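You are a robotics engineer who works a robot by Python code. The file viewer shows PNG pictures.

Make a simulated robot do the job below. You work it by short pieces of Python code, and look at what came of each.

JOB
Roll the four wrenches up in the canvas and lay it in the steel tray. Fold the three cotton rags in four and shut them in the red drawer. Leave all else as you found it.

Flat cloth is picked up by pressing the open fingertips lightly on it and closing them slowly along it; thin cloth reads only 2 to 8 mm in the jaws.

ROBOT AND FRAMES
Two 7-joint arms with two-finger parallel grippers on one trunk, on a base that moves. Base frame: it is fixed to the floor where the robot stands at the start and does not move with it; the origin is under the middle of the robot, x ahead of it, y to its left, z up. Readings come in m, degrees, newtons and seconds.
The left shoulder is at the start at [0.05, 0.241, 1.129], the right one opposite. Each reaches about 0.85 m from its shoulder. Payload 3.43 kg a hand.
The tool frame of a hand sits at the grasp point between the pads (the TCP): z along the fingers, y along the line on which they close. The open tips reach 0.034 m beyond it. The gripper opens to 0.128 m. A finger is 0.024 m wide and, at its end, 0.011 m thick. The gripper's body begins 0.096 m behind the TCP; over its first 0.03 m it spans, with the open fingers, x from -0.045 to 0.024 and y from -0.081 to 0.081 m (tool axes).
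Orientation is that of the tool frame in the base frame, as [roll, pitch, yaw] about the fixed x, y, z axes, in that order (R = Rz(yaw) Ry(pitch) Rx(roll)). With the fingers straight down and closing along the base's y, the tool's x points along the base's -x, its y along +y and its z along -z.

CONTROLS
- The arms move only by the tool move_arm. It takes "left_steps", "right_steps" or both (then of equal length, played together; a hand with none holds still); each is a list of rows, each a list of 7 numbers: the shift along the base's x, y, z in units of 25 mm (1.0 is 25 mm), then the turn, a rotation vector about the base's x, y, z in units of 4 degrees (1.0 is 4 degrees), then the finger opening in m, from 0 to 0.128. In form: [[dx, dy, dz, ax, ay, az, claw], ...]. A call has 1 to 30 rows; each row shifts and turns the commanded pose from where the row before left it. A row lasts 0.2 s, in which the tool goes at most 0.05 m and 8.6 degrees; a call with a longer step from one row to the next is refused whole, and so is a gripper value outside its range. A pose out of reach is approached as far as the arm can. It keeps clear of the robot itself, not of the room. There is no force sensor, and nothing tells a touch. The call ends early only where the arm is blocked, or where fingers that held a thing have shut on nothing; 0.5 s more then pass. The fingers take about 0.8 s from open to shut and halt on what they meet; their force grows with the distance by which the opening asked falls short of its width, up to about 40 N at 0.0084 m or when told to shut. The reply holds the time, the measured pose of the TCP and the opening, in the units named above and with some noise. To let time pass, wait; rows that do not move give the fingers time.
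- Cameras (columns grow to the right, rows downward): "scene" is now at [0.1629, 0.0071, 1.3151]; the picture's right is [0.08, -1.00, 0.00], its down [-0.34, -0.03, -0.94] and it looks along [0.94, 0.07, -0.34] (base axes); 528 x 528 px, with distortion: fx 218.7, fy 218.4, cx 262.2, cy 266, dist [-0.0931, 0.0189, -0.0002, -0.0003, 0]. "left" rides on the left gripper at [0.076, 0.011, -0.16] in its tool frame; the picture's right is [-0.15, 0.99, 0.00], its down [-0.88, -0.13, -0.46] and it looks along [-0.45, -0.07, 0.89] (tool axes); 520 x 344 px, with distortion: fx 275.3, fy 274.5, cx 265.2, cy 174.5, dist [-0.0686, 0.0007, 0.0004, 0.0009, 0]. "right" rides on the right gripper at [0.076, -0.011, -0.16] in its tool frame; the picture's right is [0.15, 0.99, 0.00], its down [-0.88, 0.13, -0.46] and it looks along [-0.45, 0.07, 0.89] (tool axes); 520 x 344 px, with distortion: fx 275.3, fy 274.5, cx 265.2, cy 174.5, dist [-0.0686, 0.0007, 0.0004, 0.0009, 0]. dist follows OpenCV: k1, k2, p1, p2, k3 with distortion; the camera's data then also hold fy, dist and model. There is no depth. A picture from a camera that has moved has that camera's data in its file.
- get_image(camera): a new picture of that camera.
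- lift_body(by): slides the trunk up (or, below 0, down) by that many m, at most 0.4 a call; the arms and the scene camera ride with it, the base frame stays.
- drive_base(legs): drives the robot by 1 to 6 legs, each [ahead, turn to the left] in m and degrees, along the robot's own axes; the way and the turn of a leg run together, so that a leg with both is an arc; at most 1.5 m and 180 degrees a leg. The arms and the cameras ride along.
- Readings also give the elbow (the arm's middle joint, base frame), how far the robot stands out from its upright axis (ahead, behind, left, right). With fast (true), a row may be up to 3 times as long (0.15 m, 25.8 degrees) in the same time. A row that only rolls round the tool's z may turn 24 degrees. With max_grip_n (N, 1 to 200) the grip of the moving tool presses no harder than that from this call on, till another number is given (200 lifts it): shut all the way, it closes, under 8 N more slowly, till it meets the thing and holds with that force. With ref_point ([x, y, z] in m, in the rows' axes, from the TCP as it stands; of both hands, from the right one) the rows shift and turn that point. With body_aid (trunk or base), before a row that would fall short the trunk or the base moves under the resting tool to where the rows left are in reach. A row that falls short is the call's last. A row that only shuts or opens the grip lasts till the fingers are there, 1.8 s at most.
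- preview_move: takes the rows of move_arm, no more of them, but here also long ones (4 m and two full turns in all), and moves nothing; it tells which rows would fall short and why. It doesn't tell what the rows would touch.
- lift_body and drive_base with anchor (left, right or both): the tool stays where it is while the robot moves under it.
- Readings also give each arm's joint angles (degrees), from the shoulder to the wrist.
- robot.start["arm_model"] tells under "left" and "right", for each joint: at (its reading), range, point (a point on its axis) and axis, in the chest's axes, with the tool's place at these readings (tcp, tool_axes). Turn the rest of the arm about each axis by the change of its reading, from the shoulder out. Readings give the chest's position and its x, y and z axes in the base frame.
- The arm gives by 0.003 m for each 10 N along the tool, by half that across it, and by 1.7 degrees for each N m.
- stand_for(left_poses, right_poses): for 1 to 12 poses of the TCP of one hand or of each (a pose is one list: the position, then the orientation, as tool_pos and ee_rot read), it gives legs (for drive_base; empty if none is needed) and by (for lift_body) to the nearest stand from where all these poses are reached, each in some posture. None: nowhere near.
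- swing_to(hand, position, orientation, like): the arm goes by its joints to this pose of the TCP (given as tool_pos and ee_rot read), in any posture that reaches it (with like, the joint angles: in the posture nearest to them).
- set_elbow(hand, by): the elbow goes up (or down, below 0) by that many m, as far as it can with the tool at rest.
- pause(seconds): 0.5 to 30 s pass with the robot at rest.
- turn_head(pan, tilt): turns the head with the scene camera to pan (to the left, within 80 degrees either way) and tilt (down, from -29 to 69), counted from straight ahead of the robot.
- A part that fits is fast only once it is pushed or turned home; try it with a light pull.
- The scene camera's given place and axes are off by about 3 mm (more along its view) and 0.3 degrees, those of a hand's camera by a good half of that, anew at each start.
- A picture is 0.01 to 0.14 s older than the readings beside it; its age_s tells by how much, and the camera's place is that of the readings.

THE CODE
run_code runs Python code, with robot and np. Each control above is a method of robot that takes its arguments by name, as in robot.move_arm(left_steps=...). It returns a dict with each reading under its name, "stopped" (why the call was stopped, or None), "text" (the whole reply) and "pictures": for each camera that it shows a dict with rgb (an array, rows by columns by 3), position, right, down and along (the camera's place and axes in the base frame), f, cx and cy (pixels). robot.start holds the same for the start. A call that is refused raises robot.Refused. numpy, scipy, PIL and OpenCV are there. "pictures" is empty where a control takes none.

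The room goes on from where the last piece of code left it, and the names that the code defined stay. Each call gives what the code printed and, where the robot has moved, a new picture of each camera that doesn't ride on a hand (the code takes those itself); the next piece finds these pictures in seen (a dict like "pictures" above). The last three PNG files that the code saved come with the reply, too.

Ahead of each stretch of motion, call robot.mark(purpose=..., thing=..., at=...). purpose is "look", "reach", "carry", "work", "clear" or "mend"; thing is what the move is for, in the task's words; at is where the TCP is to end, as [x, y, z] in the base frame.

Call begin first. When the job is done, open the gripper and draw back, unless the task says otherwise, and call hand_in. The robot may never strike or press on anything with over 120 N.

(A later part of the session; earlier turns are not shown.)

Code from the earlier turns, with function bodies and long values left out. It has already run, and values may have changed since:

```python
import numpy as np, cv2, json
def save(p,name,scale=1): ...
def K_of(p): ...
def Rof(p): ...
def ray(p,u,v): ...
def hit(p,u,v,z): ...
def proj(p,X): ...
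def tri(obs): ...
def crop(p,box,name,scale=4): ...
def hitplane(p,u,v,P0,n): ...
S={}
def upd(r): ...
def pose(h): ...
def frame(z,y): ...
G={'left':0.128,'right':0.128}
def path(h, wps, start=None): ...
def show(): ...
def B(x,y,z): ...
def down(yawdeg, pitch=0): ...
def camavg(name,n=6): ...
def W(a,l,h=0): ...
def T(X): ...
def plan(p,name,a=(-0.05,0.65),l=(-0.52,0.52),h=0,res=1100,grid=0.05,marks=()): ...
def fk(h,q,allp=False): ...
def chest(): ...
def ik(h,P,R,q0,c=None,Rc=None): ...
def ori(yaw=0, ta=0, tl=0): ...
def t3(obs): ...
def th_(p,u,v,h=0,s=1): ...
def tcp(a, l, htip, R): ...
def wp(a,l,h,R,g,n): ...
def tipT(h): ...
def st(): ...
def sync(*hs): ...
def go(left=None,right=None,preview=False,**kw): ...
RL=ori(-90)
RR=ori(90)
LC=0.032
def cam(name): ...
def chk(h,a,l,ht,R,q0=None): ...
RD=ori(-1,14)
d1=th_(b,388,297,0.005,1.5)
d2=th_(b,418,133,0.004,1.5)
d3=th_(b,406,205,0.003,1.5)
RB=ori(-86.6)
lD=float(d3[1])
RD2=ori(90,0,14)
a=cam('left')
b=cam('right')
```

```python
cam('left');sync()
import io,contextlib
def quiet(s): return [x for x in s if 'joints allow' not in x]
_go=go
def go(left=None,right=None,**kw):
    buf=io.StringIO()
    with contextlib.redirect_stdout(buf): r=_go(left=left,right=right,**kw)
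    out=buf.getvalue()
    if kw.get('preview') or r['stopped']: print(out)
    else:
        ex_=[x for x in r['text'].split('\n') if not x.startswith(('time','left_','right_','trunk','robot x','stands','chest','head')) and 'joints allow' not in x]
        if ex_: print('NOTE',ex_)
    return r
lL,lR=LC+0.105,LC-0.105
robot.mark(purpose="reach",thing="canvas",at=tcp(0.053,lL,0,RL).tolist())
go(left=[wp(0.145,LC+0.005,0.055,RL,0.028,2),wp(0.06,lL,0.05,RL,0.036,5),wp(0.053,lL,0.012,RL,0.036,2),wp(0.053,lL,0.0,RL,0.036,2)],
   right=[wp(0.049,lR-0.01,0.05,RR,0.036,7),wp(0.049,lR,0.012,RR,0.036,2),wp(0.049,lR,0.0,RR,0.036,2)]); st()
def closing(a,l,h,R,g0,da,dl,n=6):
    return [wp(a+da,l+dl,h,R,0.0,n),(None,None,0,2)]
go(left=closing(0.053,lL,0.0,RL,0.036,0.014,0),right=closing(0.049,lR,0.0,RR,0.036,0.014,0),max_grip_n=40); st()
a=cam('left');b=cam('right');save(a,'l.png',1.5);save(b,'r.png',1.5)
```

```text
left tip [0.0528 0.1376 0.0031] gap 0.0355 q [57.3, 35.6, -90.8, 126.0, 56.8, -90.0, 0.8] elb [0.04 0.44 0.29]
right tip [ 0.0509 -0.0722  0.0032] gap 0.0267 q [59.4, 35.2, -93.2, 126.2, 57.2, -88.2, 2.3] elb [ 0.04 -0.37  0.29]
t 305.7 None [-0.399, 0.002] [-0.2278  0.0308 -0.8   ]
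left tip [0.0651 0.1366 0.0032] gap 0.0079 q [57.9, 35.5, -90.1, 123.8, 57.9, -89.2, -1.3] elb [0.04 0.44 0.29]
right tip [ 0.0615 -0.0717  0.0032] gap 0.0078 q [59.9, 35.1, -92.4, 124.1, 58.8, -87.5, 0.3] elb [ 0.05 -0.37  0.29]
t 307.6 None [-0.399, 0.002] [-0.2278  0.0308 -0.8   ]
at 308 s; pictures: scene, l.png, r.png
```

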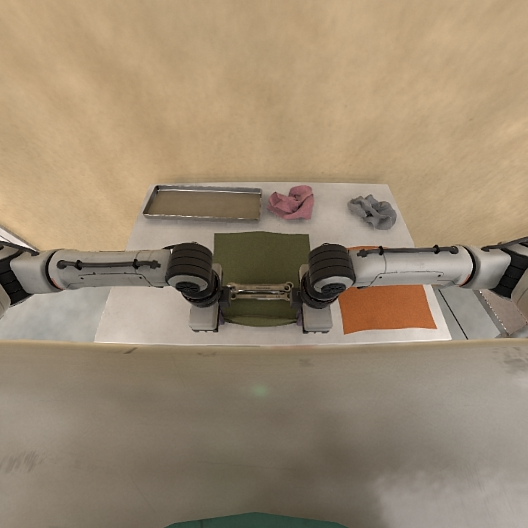

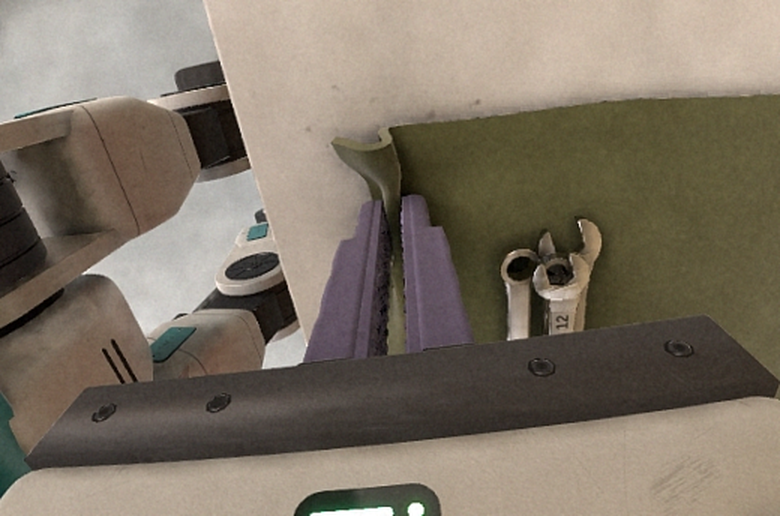

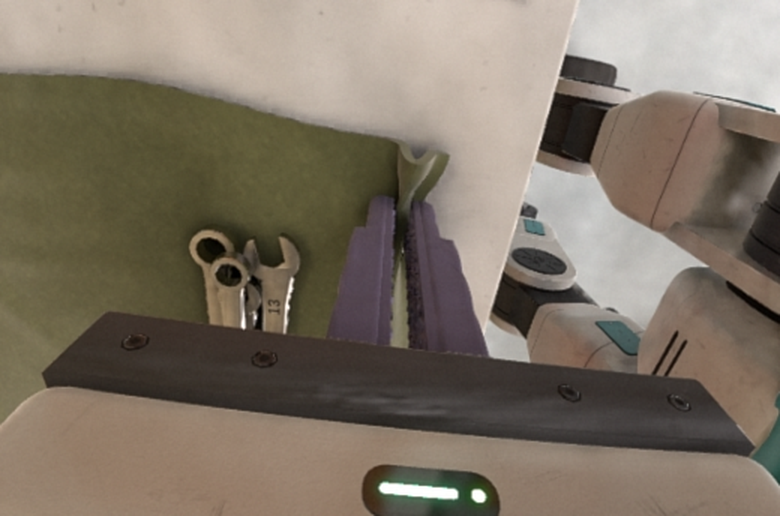

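```python
def path(h,wps,start=None):
    P,R=start or pose(h); g=G[h]; rows=[]
    for (P1,R1,g1,n) in wps:
        P1=P if P1 is None else np.array(P1,float); R1=R if R1 is None else R1; g1=g if g1 is None else g1
        dp=(P1-P)/n; dr=np.degrees((R1*R.inv()).as_rotvec())/n
        m=int(max(1,min(n,abs(g1-g)//0.0045)))
        for i in range(n): rows.append([*(dp/0.025),*(dr/4),float(np.clip(g+(g1-g)*min(i+1,m)/m,0,0.128))])
        P,R,g=P1,R1,g1
    return [[float(x) for x in row] for row in rows]
def oL(ta=0,tl=0): return ori(-90,ta,tl)
def oR(ta=0,tl=0): return ori(90,ta,tl)
arc=[(0.070,0.018,0,2),(0.088,0.040,-8,2),(0.115,0.052,-16,2),(0.145,0.050,-24,2),(0.168,0.040,-31,2),(0.183,0.028,-35,2)]
lw=[wp(a_,lL,h_,oL(t_),0,n) for a_,h_,t_,n in arc]; rw=[wp(a_-0.003,lR,h_,oR(t_),0,n) for a_,h_,t_,n in arc]
go(left=lw,right=rw,preview=True)
robot.mark(purpose="work",thing="canvas",at=lw[-1][0].tolist())
go(left=lw,right=rw); st()
a=cam('left');b=cam('right');save(a,'l.png',1.5);save(b,'r.png',1.5)
p=camavg('scene',3);crop(p,(180,210,340,350),'c1.png',6)
```

```text
every row is in reach

left tip [0.1829 0.137  0.0287] gap 0.0075 q [66.9, 11.3, -80.7, 51.6, 92.4, -106.5, -48.3] elb [0.1  0.31 0.31]
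right tip [ 0.1802 -0.0726  0.0279] gap 0.0073 q [67.6, 11.4, -82.6, 52.2, 94.3, -105.3, -47.6] elb [ 0.1  -0.25  0.31]
t 310.3 None [-0.399, 0.002] [-0.2278  0.0308 -0.8   ]
at 310 s; pictures: scene, l.png, r.png, c1.png
```

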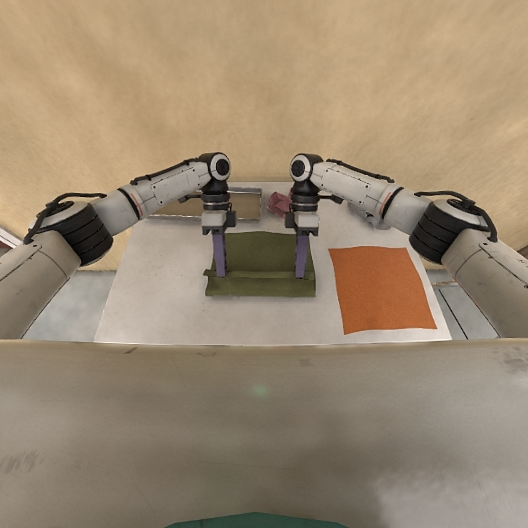

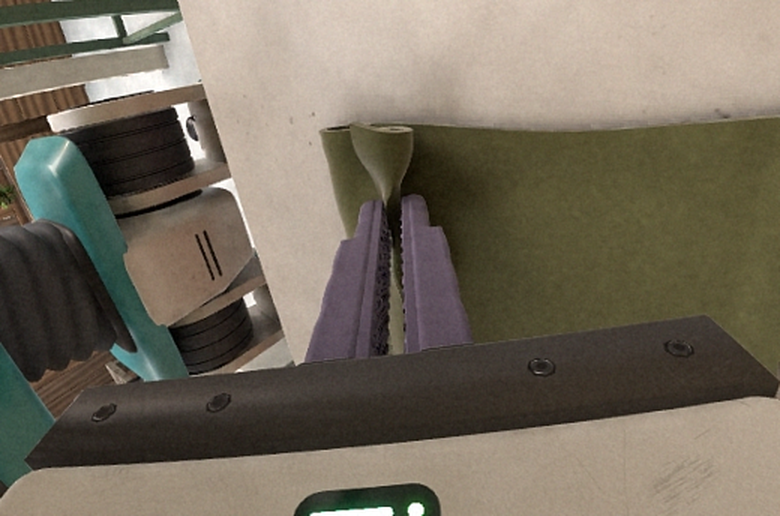

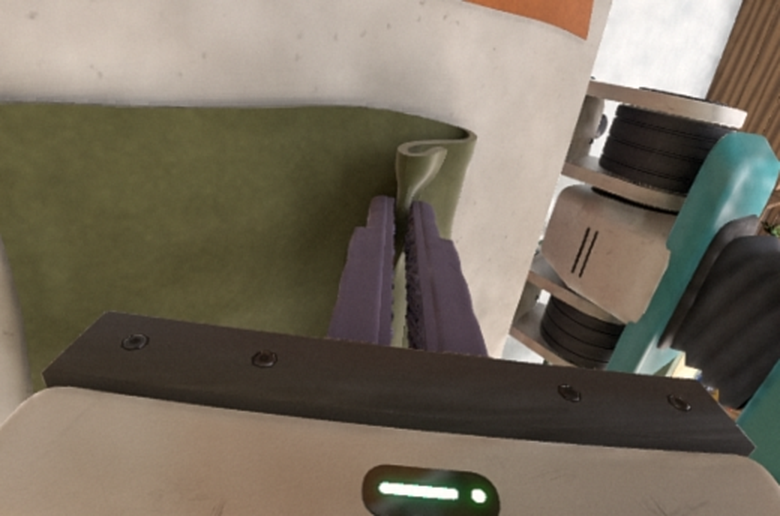

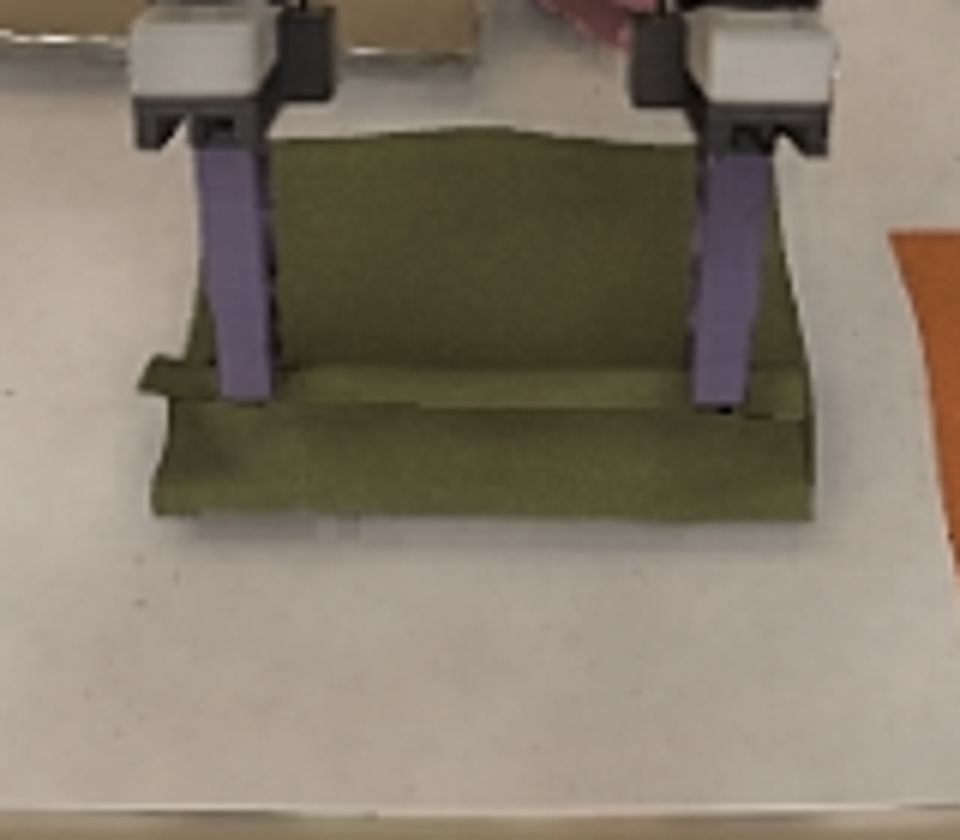

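```python
robot.mark(purpose="work",thing="canvas",at=tcp(0.187,lL,0.021,oL(-35)).tolist())
def both(seq,dl=0.105,lc=None,da=0.0,**kw):
    lc=LC if lc is None else lc
    return go(left=[wp(a_,lc+dl,h_,oL(t_),g_,n) for a_,h_,t_,g_,n in seq],right=[wp(a_+da,lc-dl,h_,oR(t_),g_,n) for a_,h_,t_,g_,n in seq],**kw)
both([(0.186,0.021,-35,0,2),(0.186,0.021,-35,0.026,2),(0.186,0.021,-35,0.026,1)],da=-0.002)
robot.mark(purpose="reach",thing="canvas",at=tcp(0.321,lL,0.0,oL()).tolist())
both([(0.215,0.022,-28,0.026,3),(0.26,0.04,-14,0.036,3),(0.30,0.05,-4,0.036,2)]); st()
a=cam('left');b=cam('right');save(a,'l.png',1.5);save(b,'r.png',1.5)
p=camavg('scene',3);crop(p,(180,210,340,350),'c1.png',6)
```

```text
left tip [0.2991 0.137  0.0498] gap 0.0355 q [73.4, 17.9, -82.2, 67.0, 77.6, -89.2, -41.5] elb [0.11 0.35 0.34]
right tip [ 0.2998 -0.0724  0.0503] gap 0.0364 q [74.4, 17.4, -83.9, 66.4, 79.3, -88.1, -41.5] elb [ 0.11 -0.28  0.35]
t 314.5 None [-0.399, 0.002] [-0.2278  0.0308 -0.8   ]
at 315 s; pictures: scene, l.png, r.png, c1.png
```

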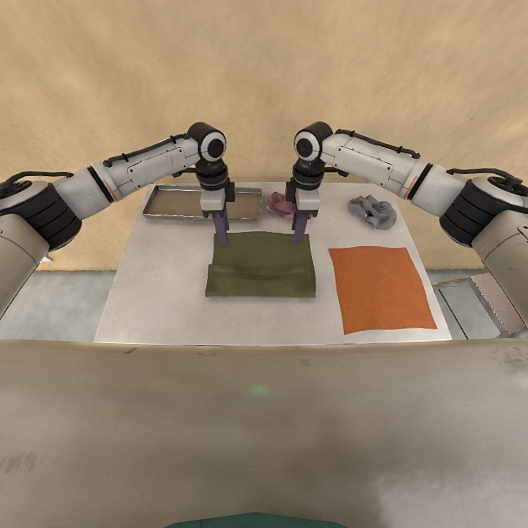

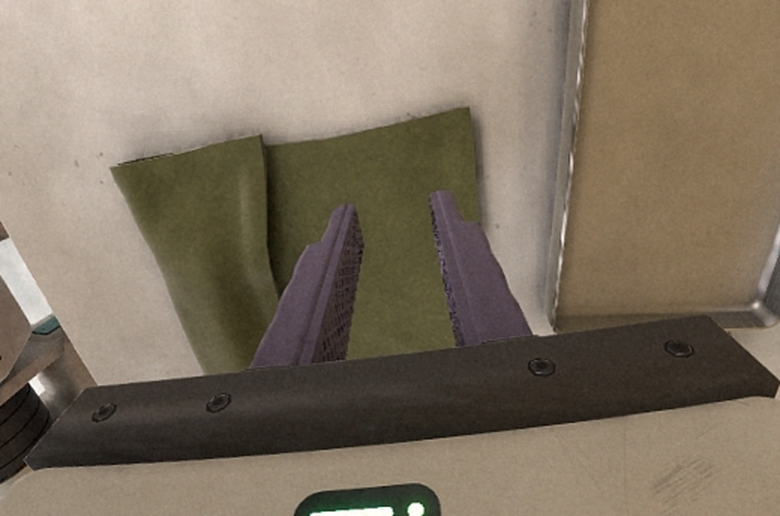

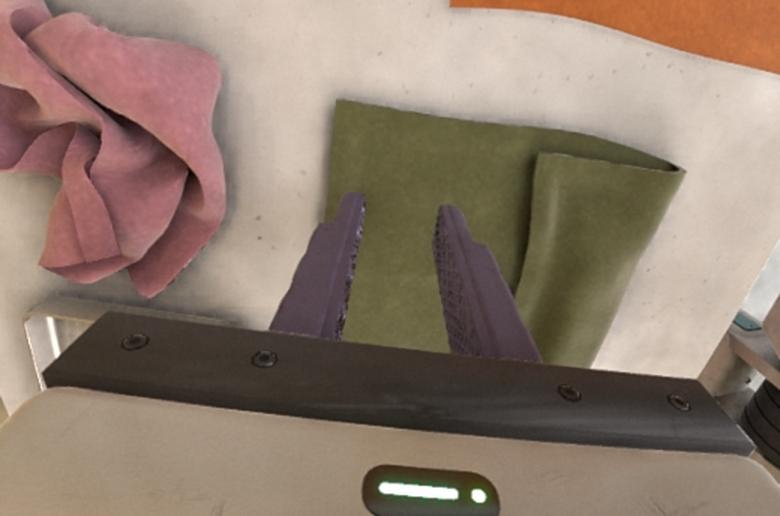

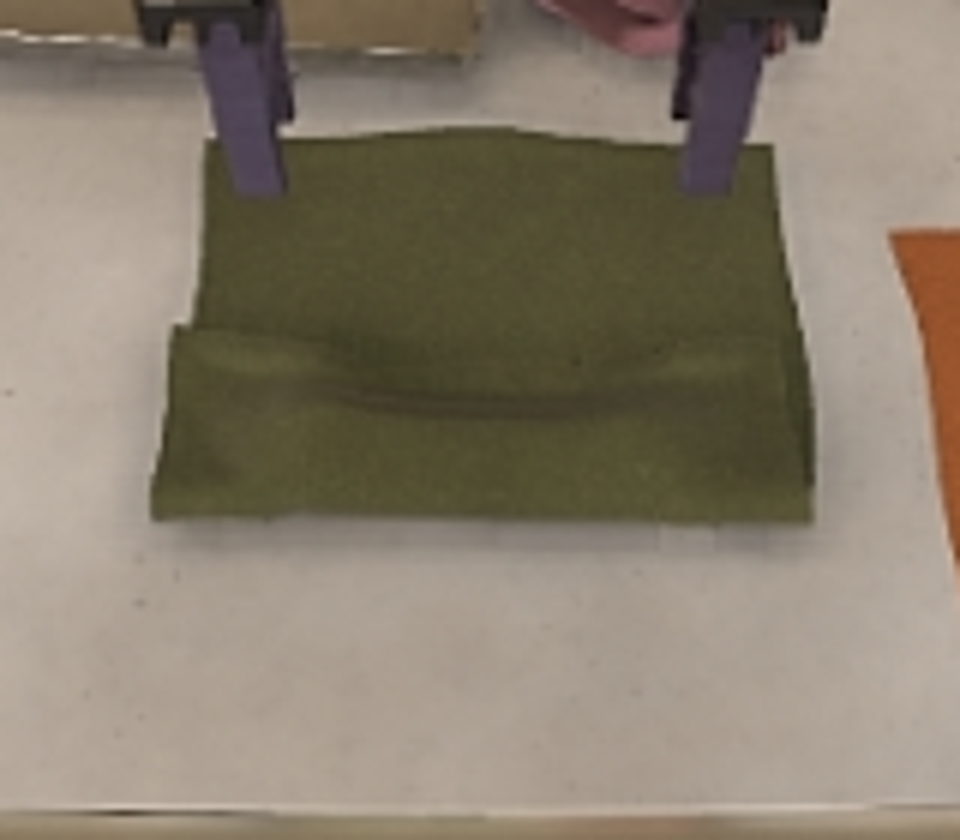

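```python
plan(p,'plan.png',a=(0.05,0.42),l=(-0.2,0.25),res=900,h=0.005,grid=0.02)
plan(a,'pl1.png',a=(0.08,0.42),l=(0.0,0.3),res=600,h=0.004,grid=0.02)
plan(b,'pl2.png',a=(0.08,0.42),l=(-0.2,0.1),res=600,h=0.004,grid=0.02)
```

```text
at 315 s; pictures: plan.png, pl1.png, pl2.png
```

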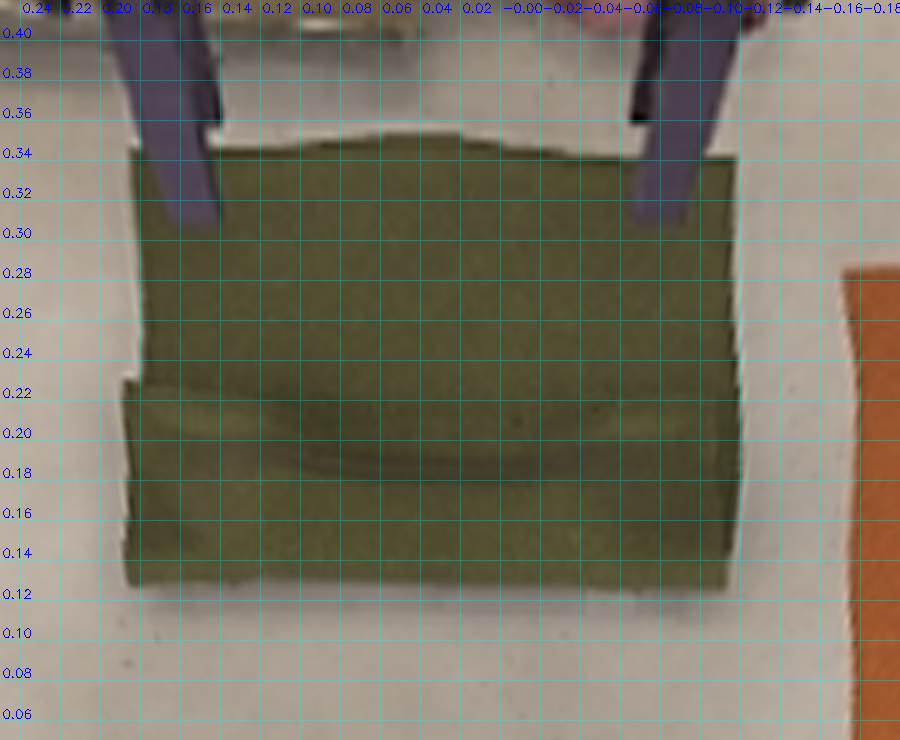

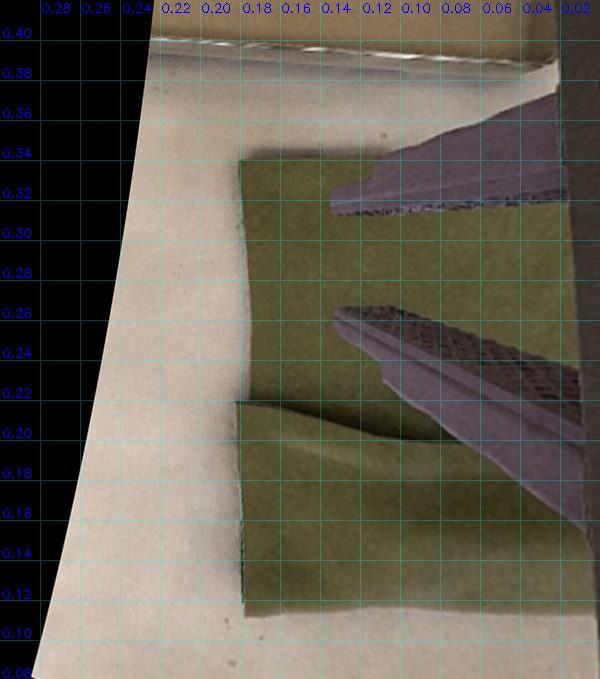

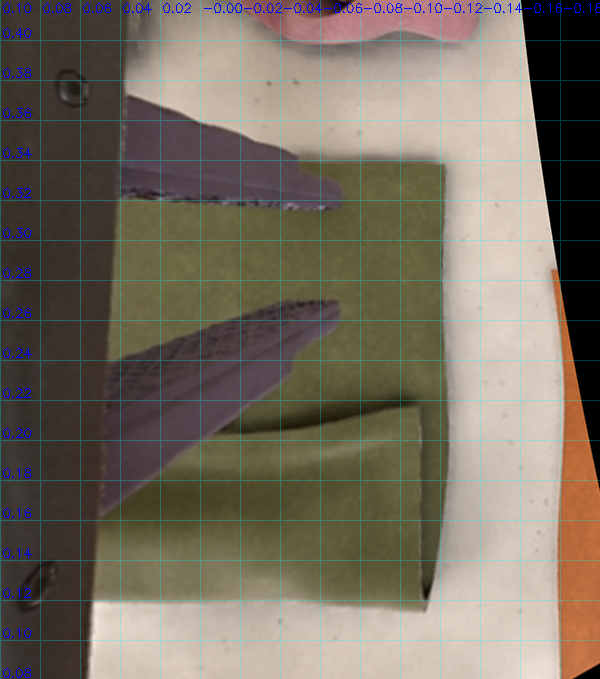

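```python
robot.mark(purpose="reach",thing="canvas",at=tcp(0.317,lL,0.0,oL()).tolist())
both([(0.317,0.014,0,0.036,3),(0.317,0.0008,0,0.036,2)],da=-0.001); st()
both([(0.303,0.0008,0,0.0,6),(0.303,0.0008,0,0.0,2)],da=-0.001); st()
a=cam('left');b=cam('right');save(a,'l.png',1.5);save(b,'r.png',1.5)
tail=[(0.298,0.025,0,0,2),(0.276,0.068,0,0,3),(0.235,0.106,2,0,3),(0.180,0.120,4,0,3),(0.125,0.110,7,0,3),(0.090,0.078,9,0,3),(0.076,0.040,11,0,3)]
both(tail,preview=True)
```

```text
left tip [0.3157 0.1372 0.0034] gap 0.0355 q [70.4, 16.7, -85.6, 63.7, 73.6, -80.7, -42.3] elb [0.1  0.34 0.33]
right tip [ 0.3161 -0.073   0.0036] gap 0.0364 q [71.1, 15.9, -86.7, 62.4, 75.2, -80.1, -42.9] elb [ 0.1  -0.28  0.33]
t 315.9 None [-0.399, 0.002] [-0.2279  0.0308 -0.8   ]
left tip [0.3039 0.1365 0.0034] gap 0.0081 q [69.8, 19.0, -85.7, 68.9, 72.7, -80.6, -39.4] elb [0.1  0.35 0.33]
right tip [ 0.3038 -0.072   0.0037] gap 0.0084 q [70.6, 18.3, -86.8, 67.8, 74.3, -80.1, -39.9] elb [ 0.1  -0.29  0.33]
t 317.5 None [-0.399, 0.002] [-0.2278  0.0308 -0.8   ]
every row is in reach
at 318 s; pictures: scene, l.png, r.png
```

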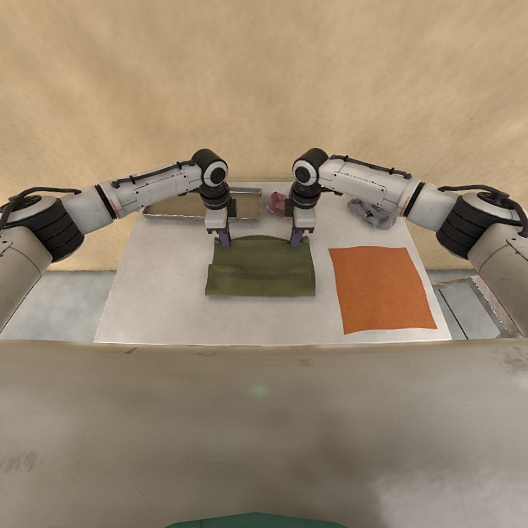

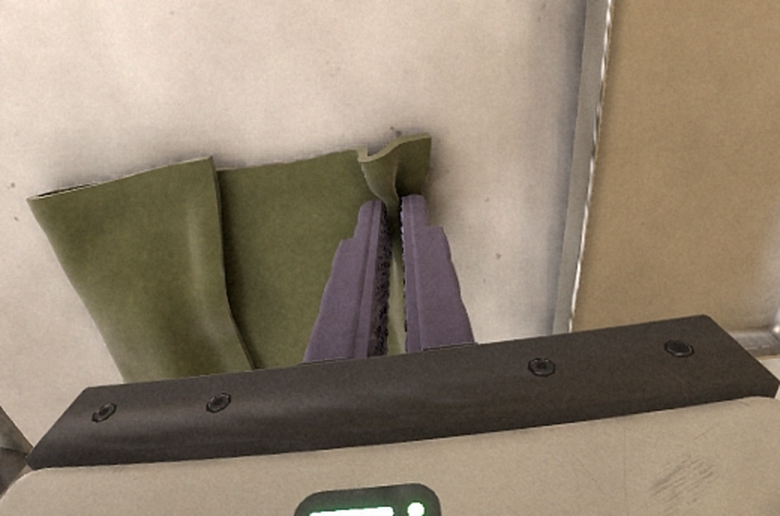

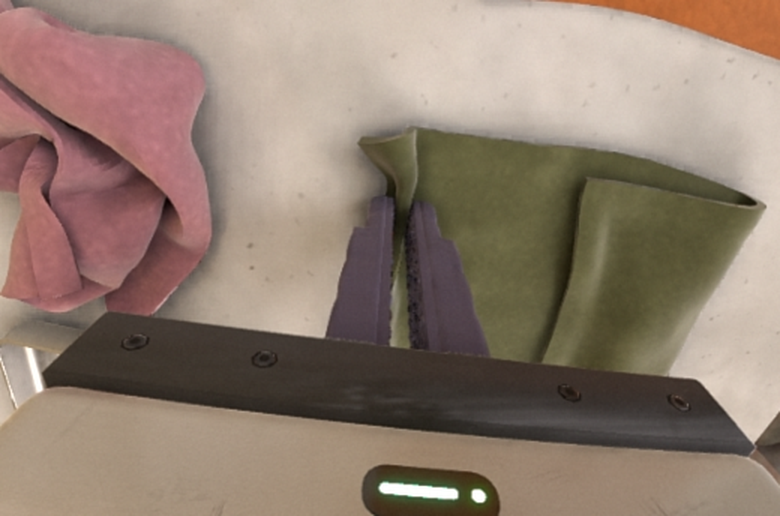

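```python
robot.mark(purpose="work",thing="canvas",at=tcp(0.076,lL,0.04,oL(11)).tolist())
both(tail); st()
a=cam('left');b=cam('right');save(a,'l.png',1.5);save(b,'r.png',1.5)
p=camavg('scene',3);crop(p,(180,210,340,350),'c1.png',6)
```

```text
left tip [0.0753 0.1367 0.0406] gap 0.0079 q [64.0, 35.2, -94.4, 133.6, 50.8, -92.8, 8.8] elb [0.06 0.43 0.31]
right tip [ 0.0764 -0.0735  0.0401] gap 0.0083 q [66.7, 35.0, -97.0, 133.4, 51.5, -90.4, 10.0] elb [ 0.06 -0.37  0.32]
t 322.4 None [-0.399, 0.002] [-0.2278  0.0308 -0.8   ]
at 322 s; pictures: scene, l.png, r.png, c1.png
```

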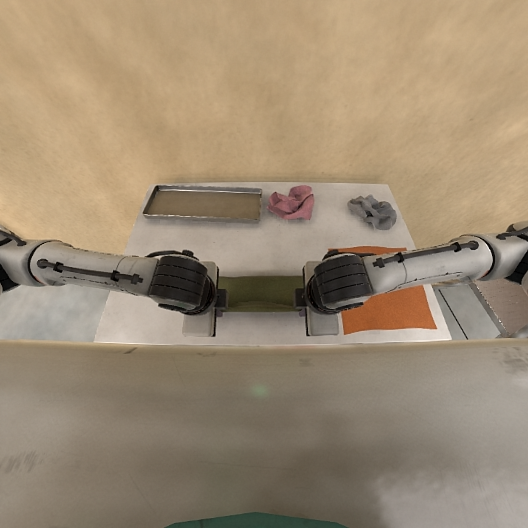

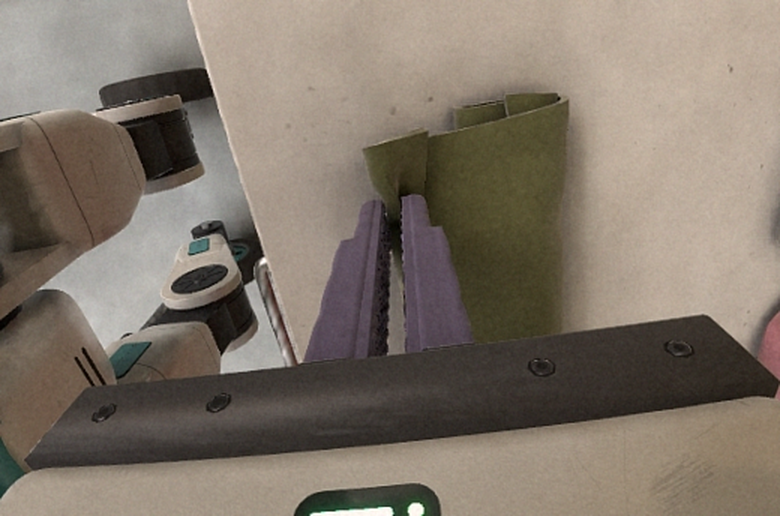

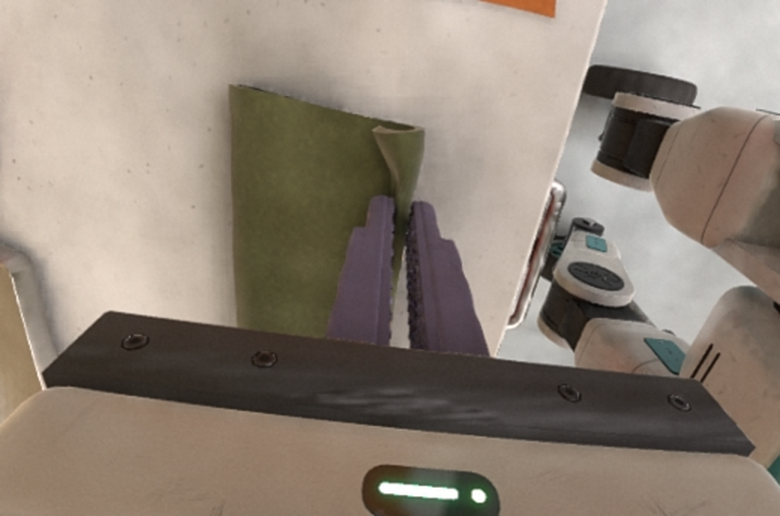

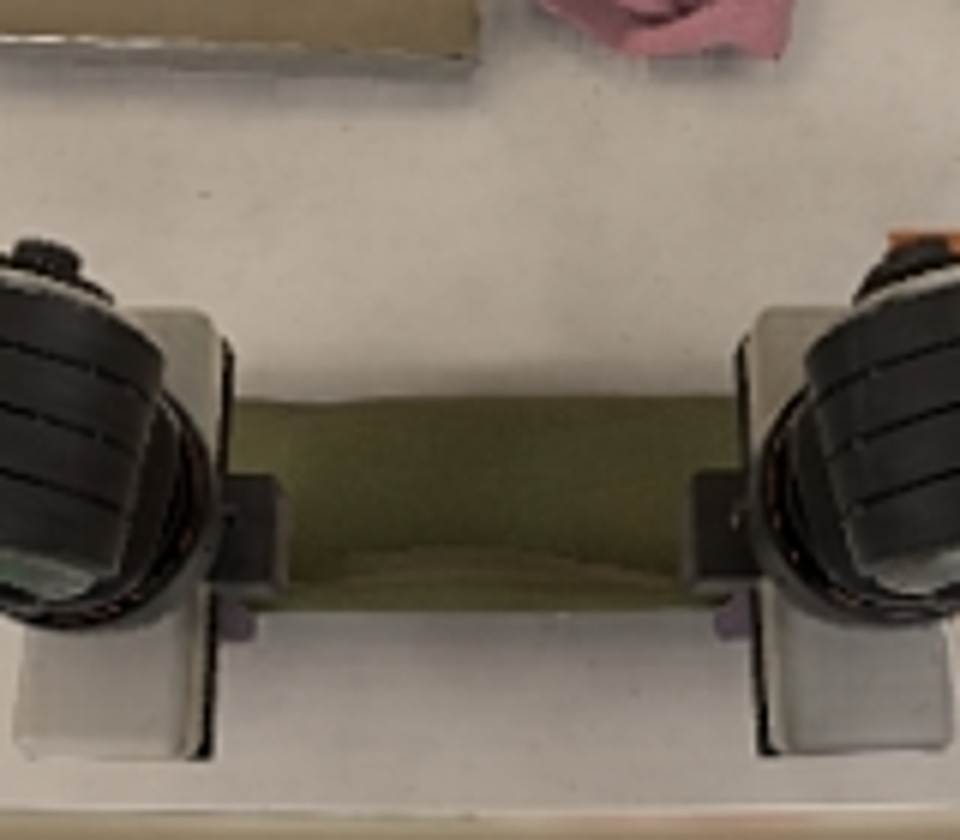

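```python
robot.mark(purpose="work",thing="canvas",at=tcp(0.076,lL,0.012,oL(11)).tolist())
both([(0.076,0.013,11,0,3),(0.076,0.013,11,0.026,2),(0.076,0.013,11,0.026,1),(0.040,0.014,4,0.026,4),(0.030,0.04,0,0.026,2)])
robot.mark(purpose="reach",thing="canvas",at=tcp(0.145,LC+0.08,0.0,oL()).tolist())
both([(0.07,0.075,0,0.06,2),(0.145,0.075,0,0.09,3)],dl=0.115); st()
a=cam('left');b=cam('right');save(a,'l.png',1.5);save(b,'r.png',1.5)
p=camavg('scene',3);crop(p,(180,210,340,350),'c1.png',6)
```

```text
left tip [0.1447 0.1472 0.0764] gap 0.0895 q [70.9, 35.7, -84.3, 115.2, 73.9, -91.7, -11.4] elb [0.07 0.44 0.34]
right tip [ 0.145  -0.0832  0.0752] gap 0.0901 q [73.0, 35.6, -86.9, 114.9, 75.0, -89.3, -11.0] elb [ 0.07 -0.38  0.35]
t 331.9 None [-0.399, 0.002] [-0.2278  0.0308 -0.8   ]
at 332 s; pictures: scene, l.png, r.png, c1.png
```

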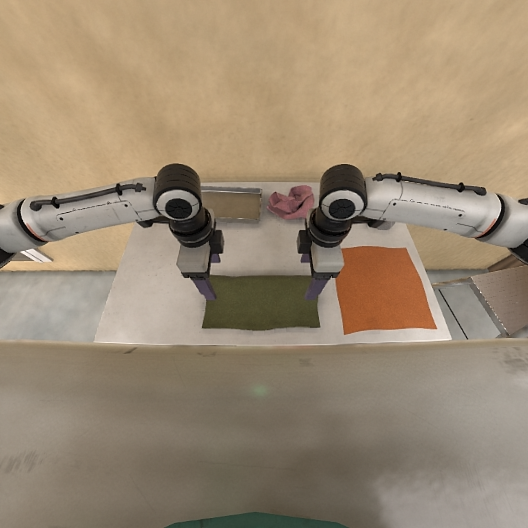

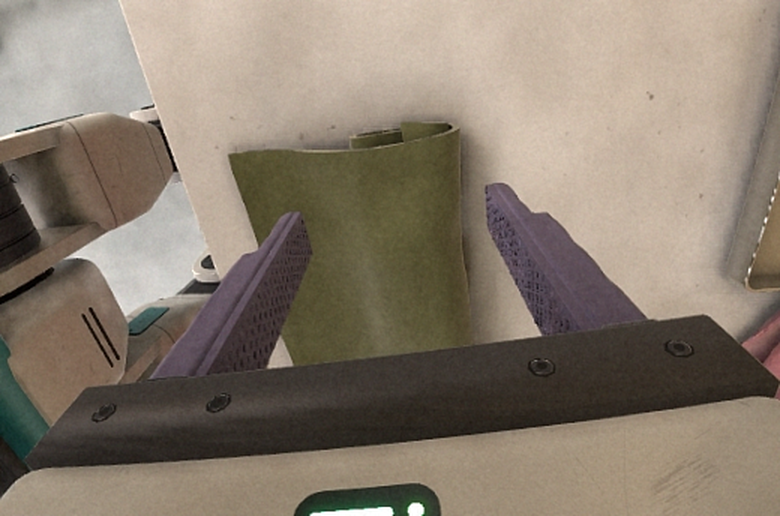

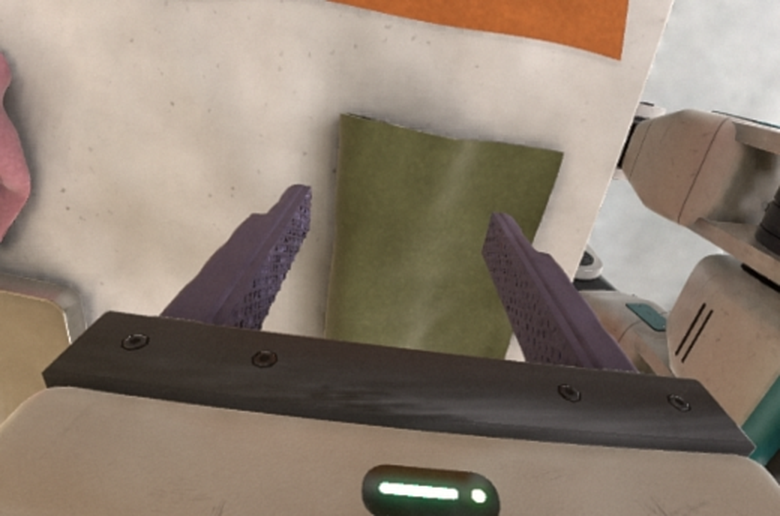

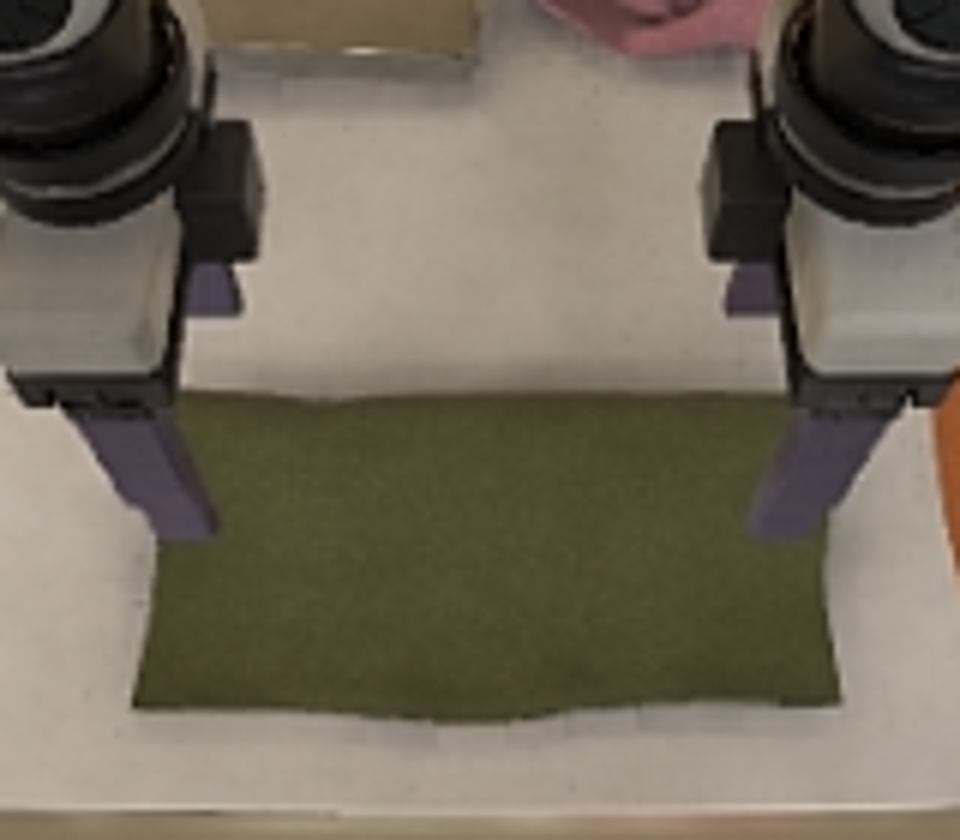

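```python
plan(a,'pl1.png',a=(0.0,0.24),l=(0.0,0.24),res=720,h=0.012,grid=0.02)
plan(b,'pl2.png',a=(0.0,0.24),l=(-0.18,0.06),res=720,h=0.012,grid=0.02)
for uv in[(350,140),(460,130),(229,154)]: print(th_(a,*uv,0.012,1.5))
```

```text
[0.1183 0.1786 0.012 ]
[0.1859 0.1748 0.012 ]
[0.0405 0.1819 0.012 ]
at 332 s; pictures: pl1.png, pl2.png
```

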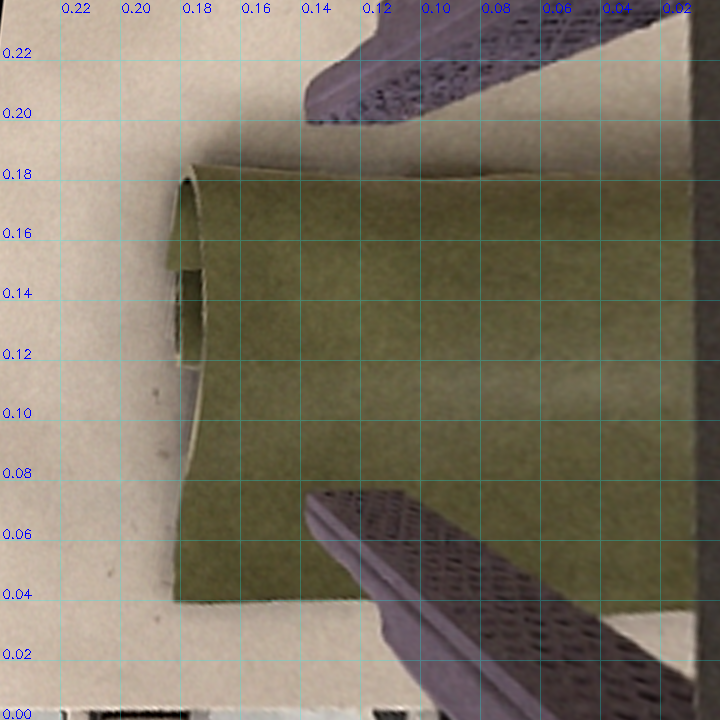

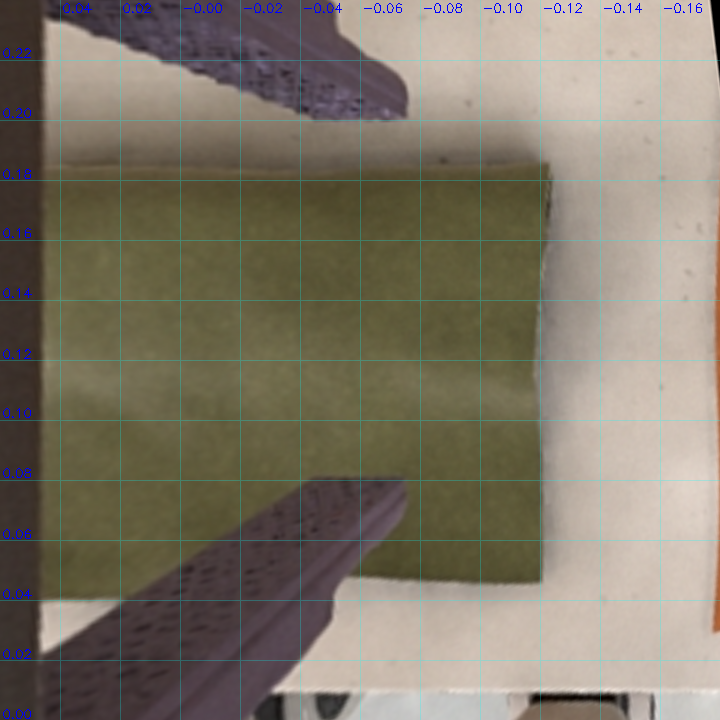

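```python
robot.mark(purpose="mend",thing="canvas",at=tcp(0.066,lL,0.0,oL()).tolist())
both([(0.080,0.05,0,0.036,4),(0.066,0.014,0,0.036,2),(0.066,0.0008,0,0.036,2)],da=0.003)
both([(0.080,0.0008,0,0.0,6),(0.080,0.0008,0,0.0,2)],da=0.003); st()
if min(S['left_finger_gap'],S['right_finger_gap'])>0.004:
    robot.mark(purpose="mend",thing="canvas",at=tcp(0.22,lL,0.125,oL()).tolist())
    both([(0.085,0.04,0,0,2),(0.12,0.085,0,0,2),(0.18,0.10,0,0,2),(0.27,0.07,0,0,3),(0.338,0.035,0,0,4),(0.30,0.085,0,0,3),(0.225,0.122,0,0,4)]); st()
a=cam('left');b=cam('right');save(a,'l.png',1.5);save(b,'r.png',1.5)
p=camavg('scene',3);crop(p,(180,210,340,350),'c1.png',6)
```

```text
left tip [0.0779 0.1363 0.0035] gap 0.0079 q [62.2, 35.2, -93.0, 121.5, 60.9, -86.1, -2.2] elb [0.05 0.43 0.3 ]
right tip [ 0.0808 -0.0723  0.0037] gap 0.0083 q [64.5, 34.8, -95.0, 120.5, 62.6, -83.8, -1.9] elb [ 0.06 -0.37  0.31]
t 335.7 None [-0.399, 0.002] [-0.2278  0.0308 -0.8   ]
left tip [0.2251 0.1369 0.123 ] gap 0.0076 q [77.7, 29.2, -80.6, 98.0, 79.8, -94.8, -22.5] elb [0.09 0.41 0.37]
right tip [ 0.225  -0.0738  0.1224] gap 0.007 q [80.0, 29.3, -83.6, 97.9, 81.7, -92.3, -22.0] elb [ 0.09 -0.35  0.38]
t 340.2 None [-0.399, 0.002] [-0.2278  0.0308 -0.8   ]
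at 341 s; pictures: scene, l.png, r.png, c1.png
```

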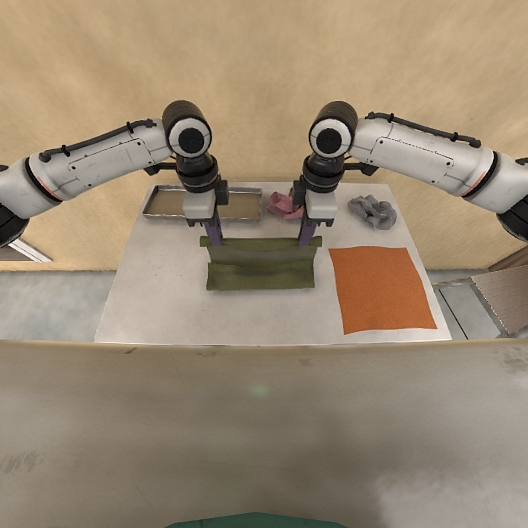

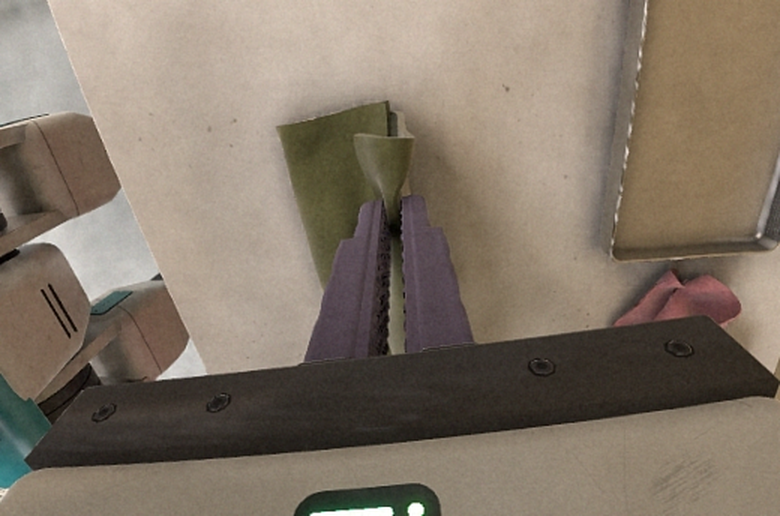

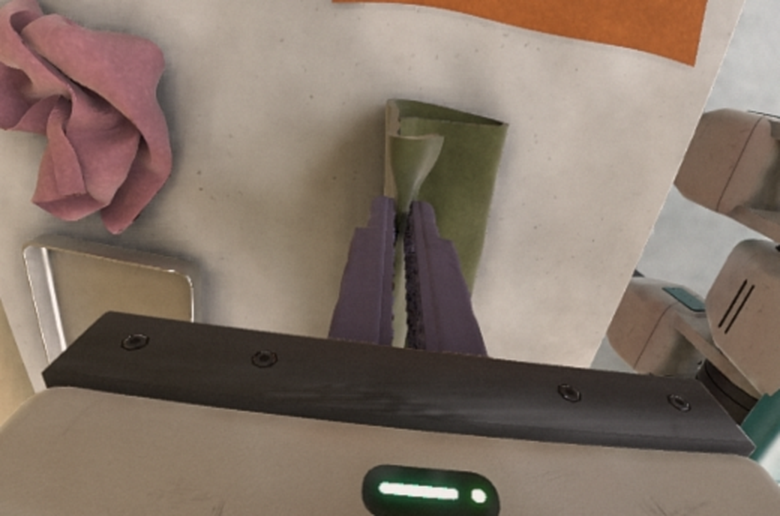

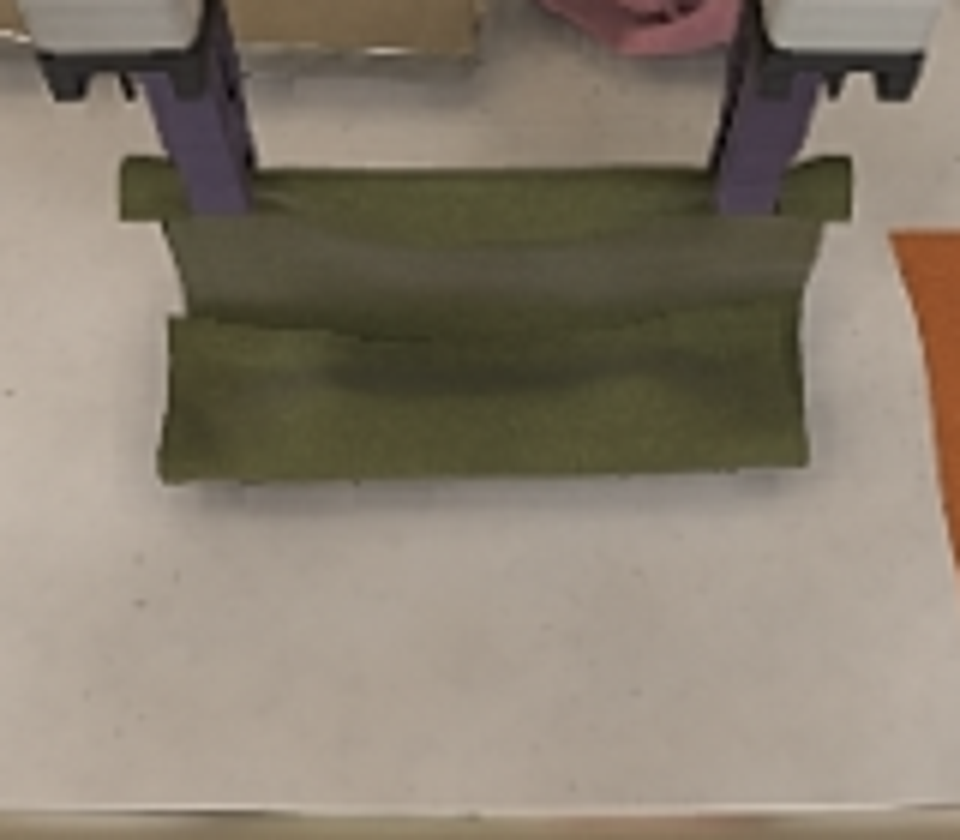

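```python
robot.mark(purpose="mend",thing="canvas",at=tcp(0.17,lL,0.158,oL()).tolist())
both([(0.20,0.130,0,0,2),(0.172,0.158,0,0,5)]); st()
a=cam('left');b=cam('right');save(a,'l.png',1.5);save(b,'r.png',1.5)
p=camavg('scene',3);crop(p,(180,210,340,350),'c1.png',6)
```

```text
left tip [0.1718 0.1372 0.1591] gap 0.0076 q [80.3, 32.6, -78.7, 110.9, 84.6, -98.7, -12.9] elb [0.09 0.42 0.39]
right tip [ 0.172  -0.0733  0.1581] gap 0.007 q [82.0, 32.6, -80.8, 110.6, 85.6, -96.7, -12.6] elb [ 0.09 -0.36  0.39]
t 342.9 None [-0.399, 0.002] [-0.2278  0.0308 -0.8   ]
at 343 s; pictures: scene, l.png, r.png, c1.png
```

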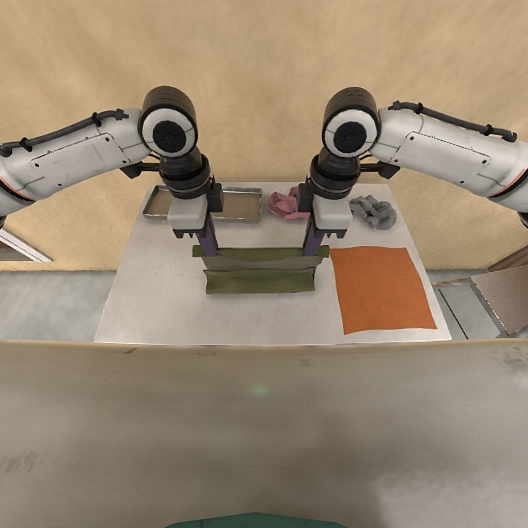

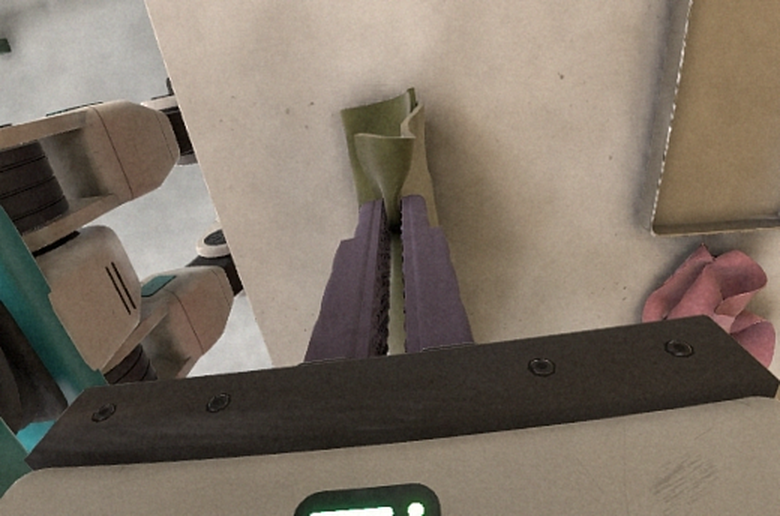

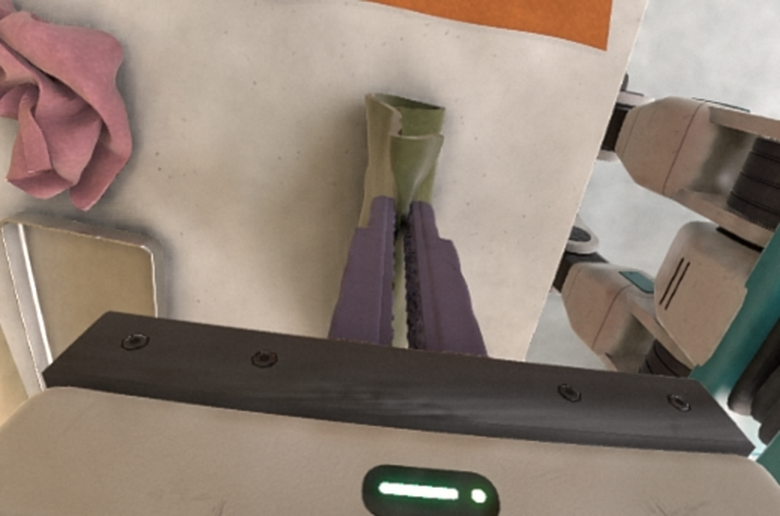

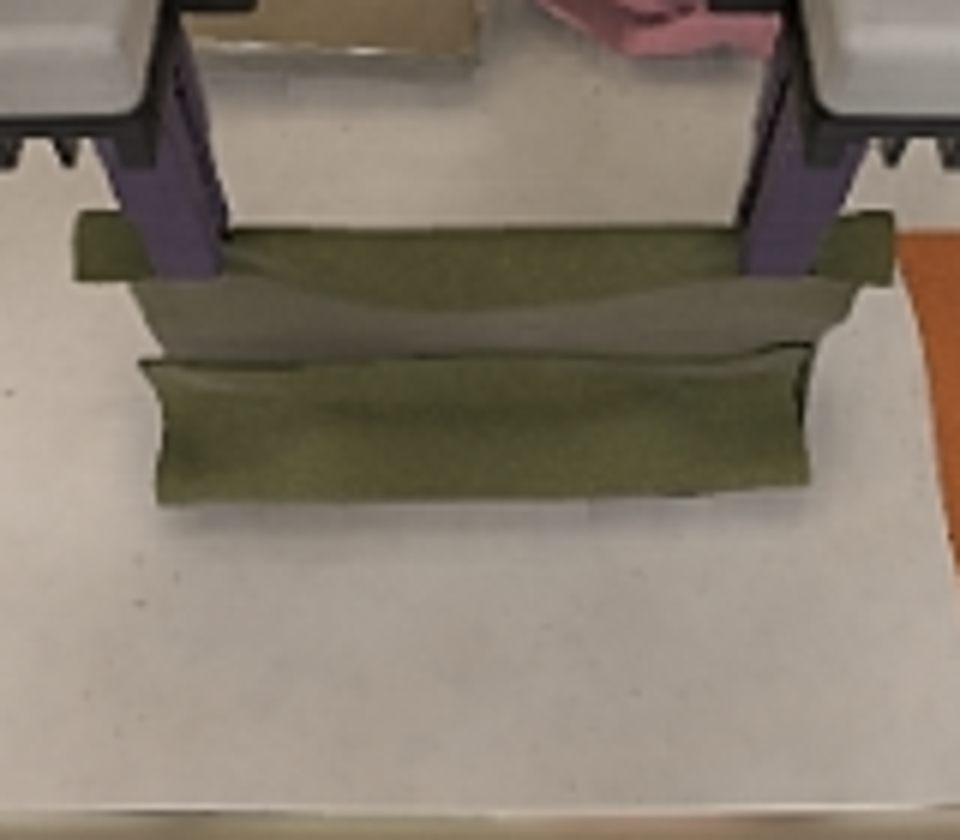

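```python
both([(0.152,0.178,0,0,5)]); st()
a=cam('left');b=cam('right');crop(a,(180,30,340,150),'l.png',5);crop(b,(190,30,350,150),'r.png',5)
p=camavg('scene',3);crop(p,(180,210,340,350),'c1.png',6)
```

```text
left tip [0.1515 0.1365 0.179 ] gap 0.0076 q [81.8, 33.1, -76.9, 115.1, 87.5, -100.8, -9.0] elb [0.09 0.42 0.39]
right tip [ 0.1521 -0.0736  0.1778] gap 0.007 q [83.5, 33.3, -79.0, 114.9, 88.4, -98.7, -8.9] elb [ 0.09 -0.36  0.4 ]
t 344.7 None [-0.399, 0.002] [-0.2278  0.0308 -0.8   ]
at 345 s; pictures: scene, l.png, r.png, c1.png
```

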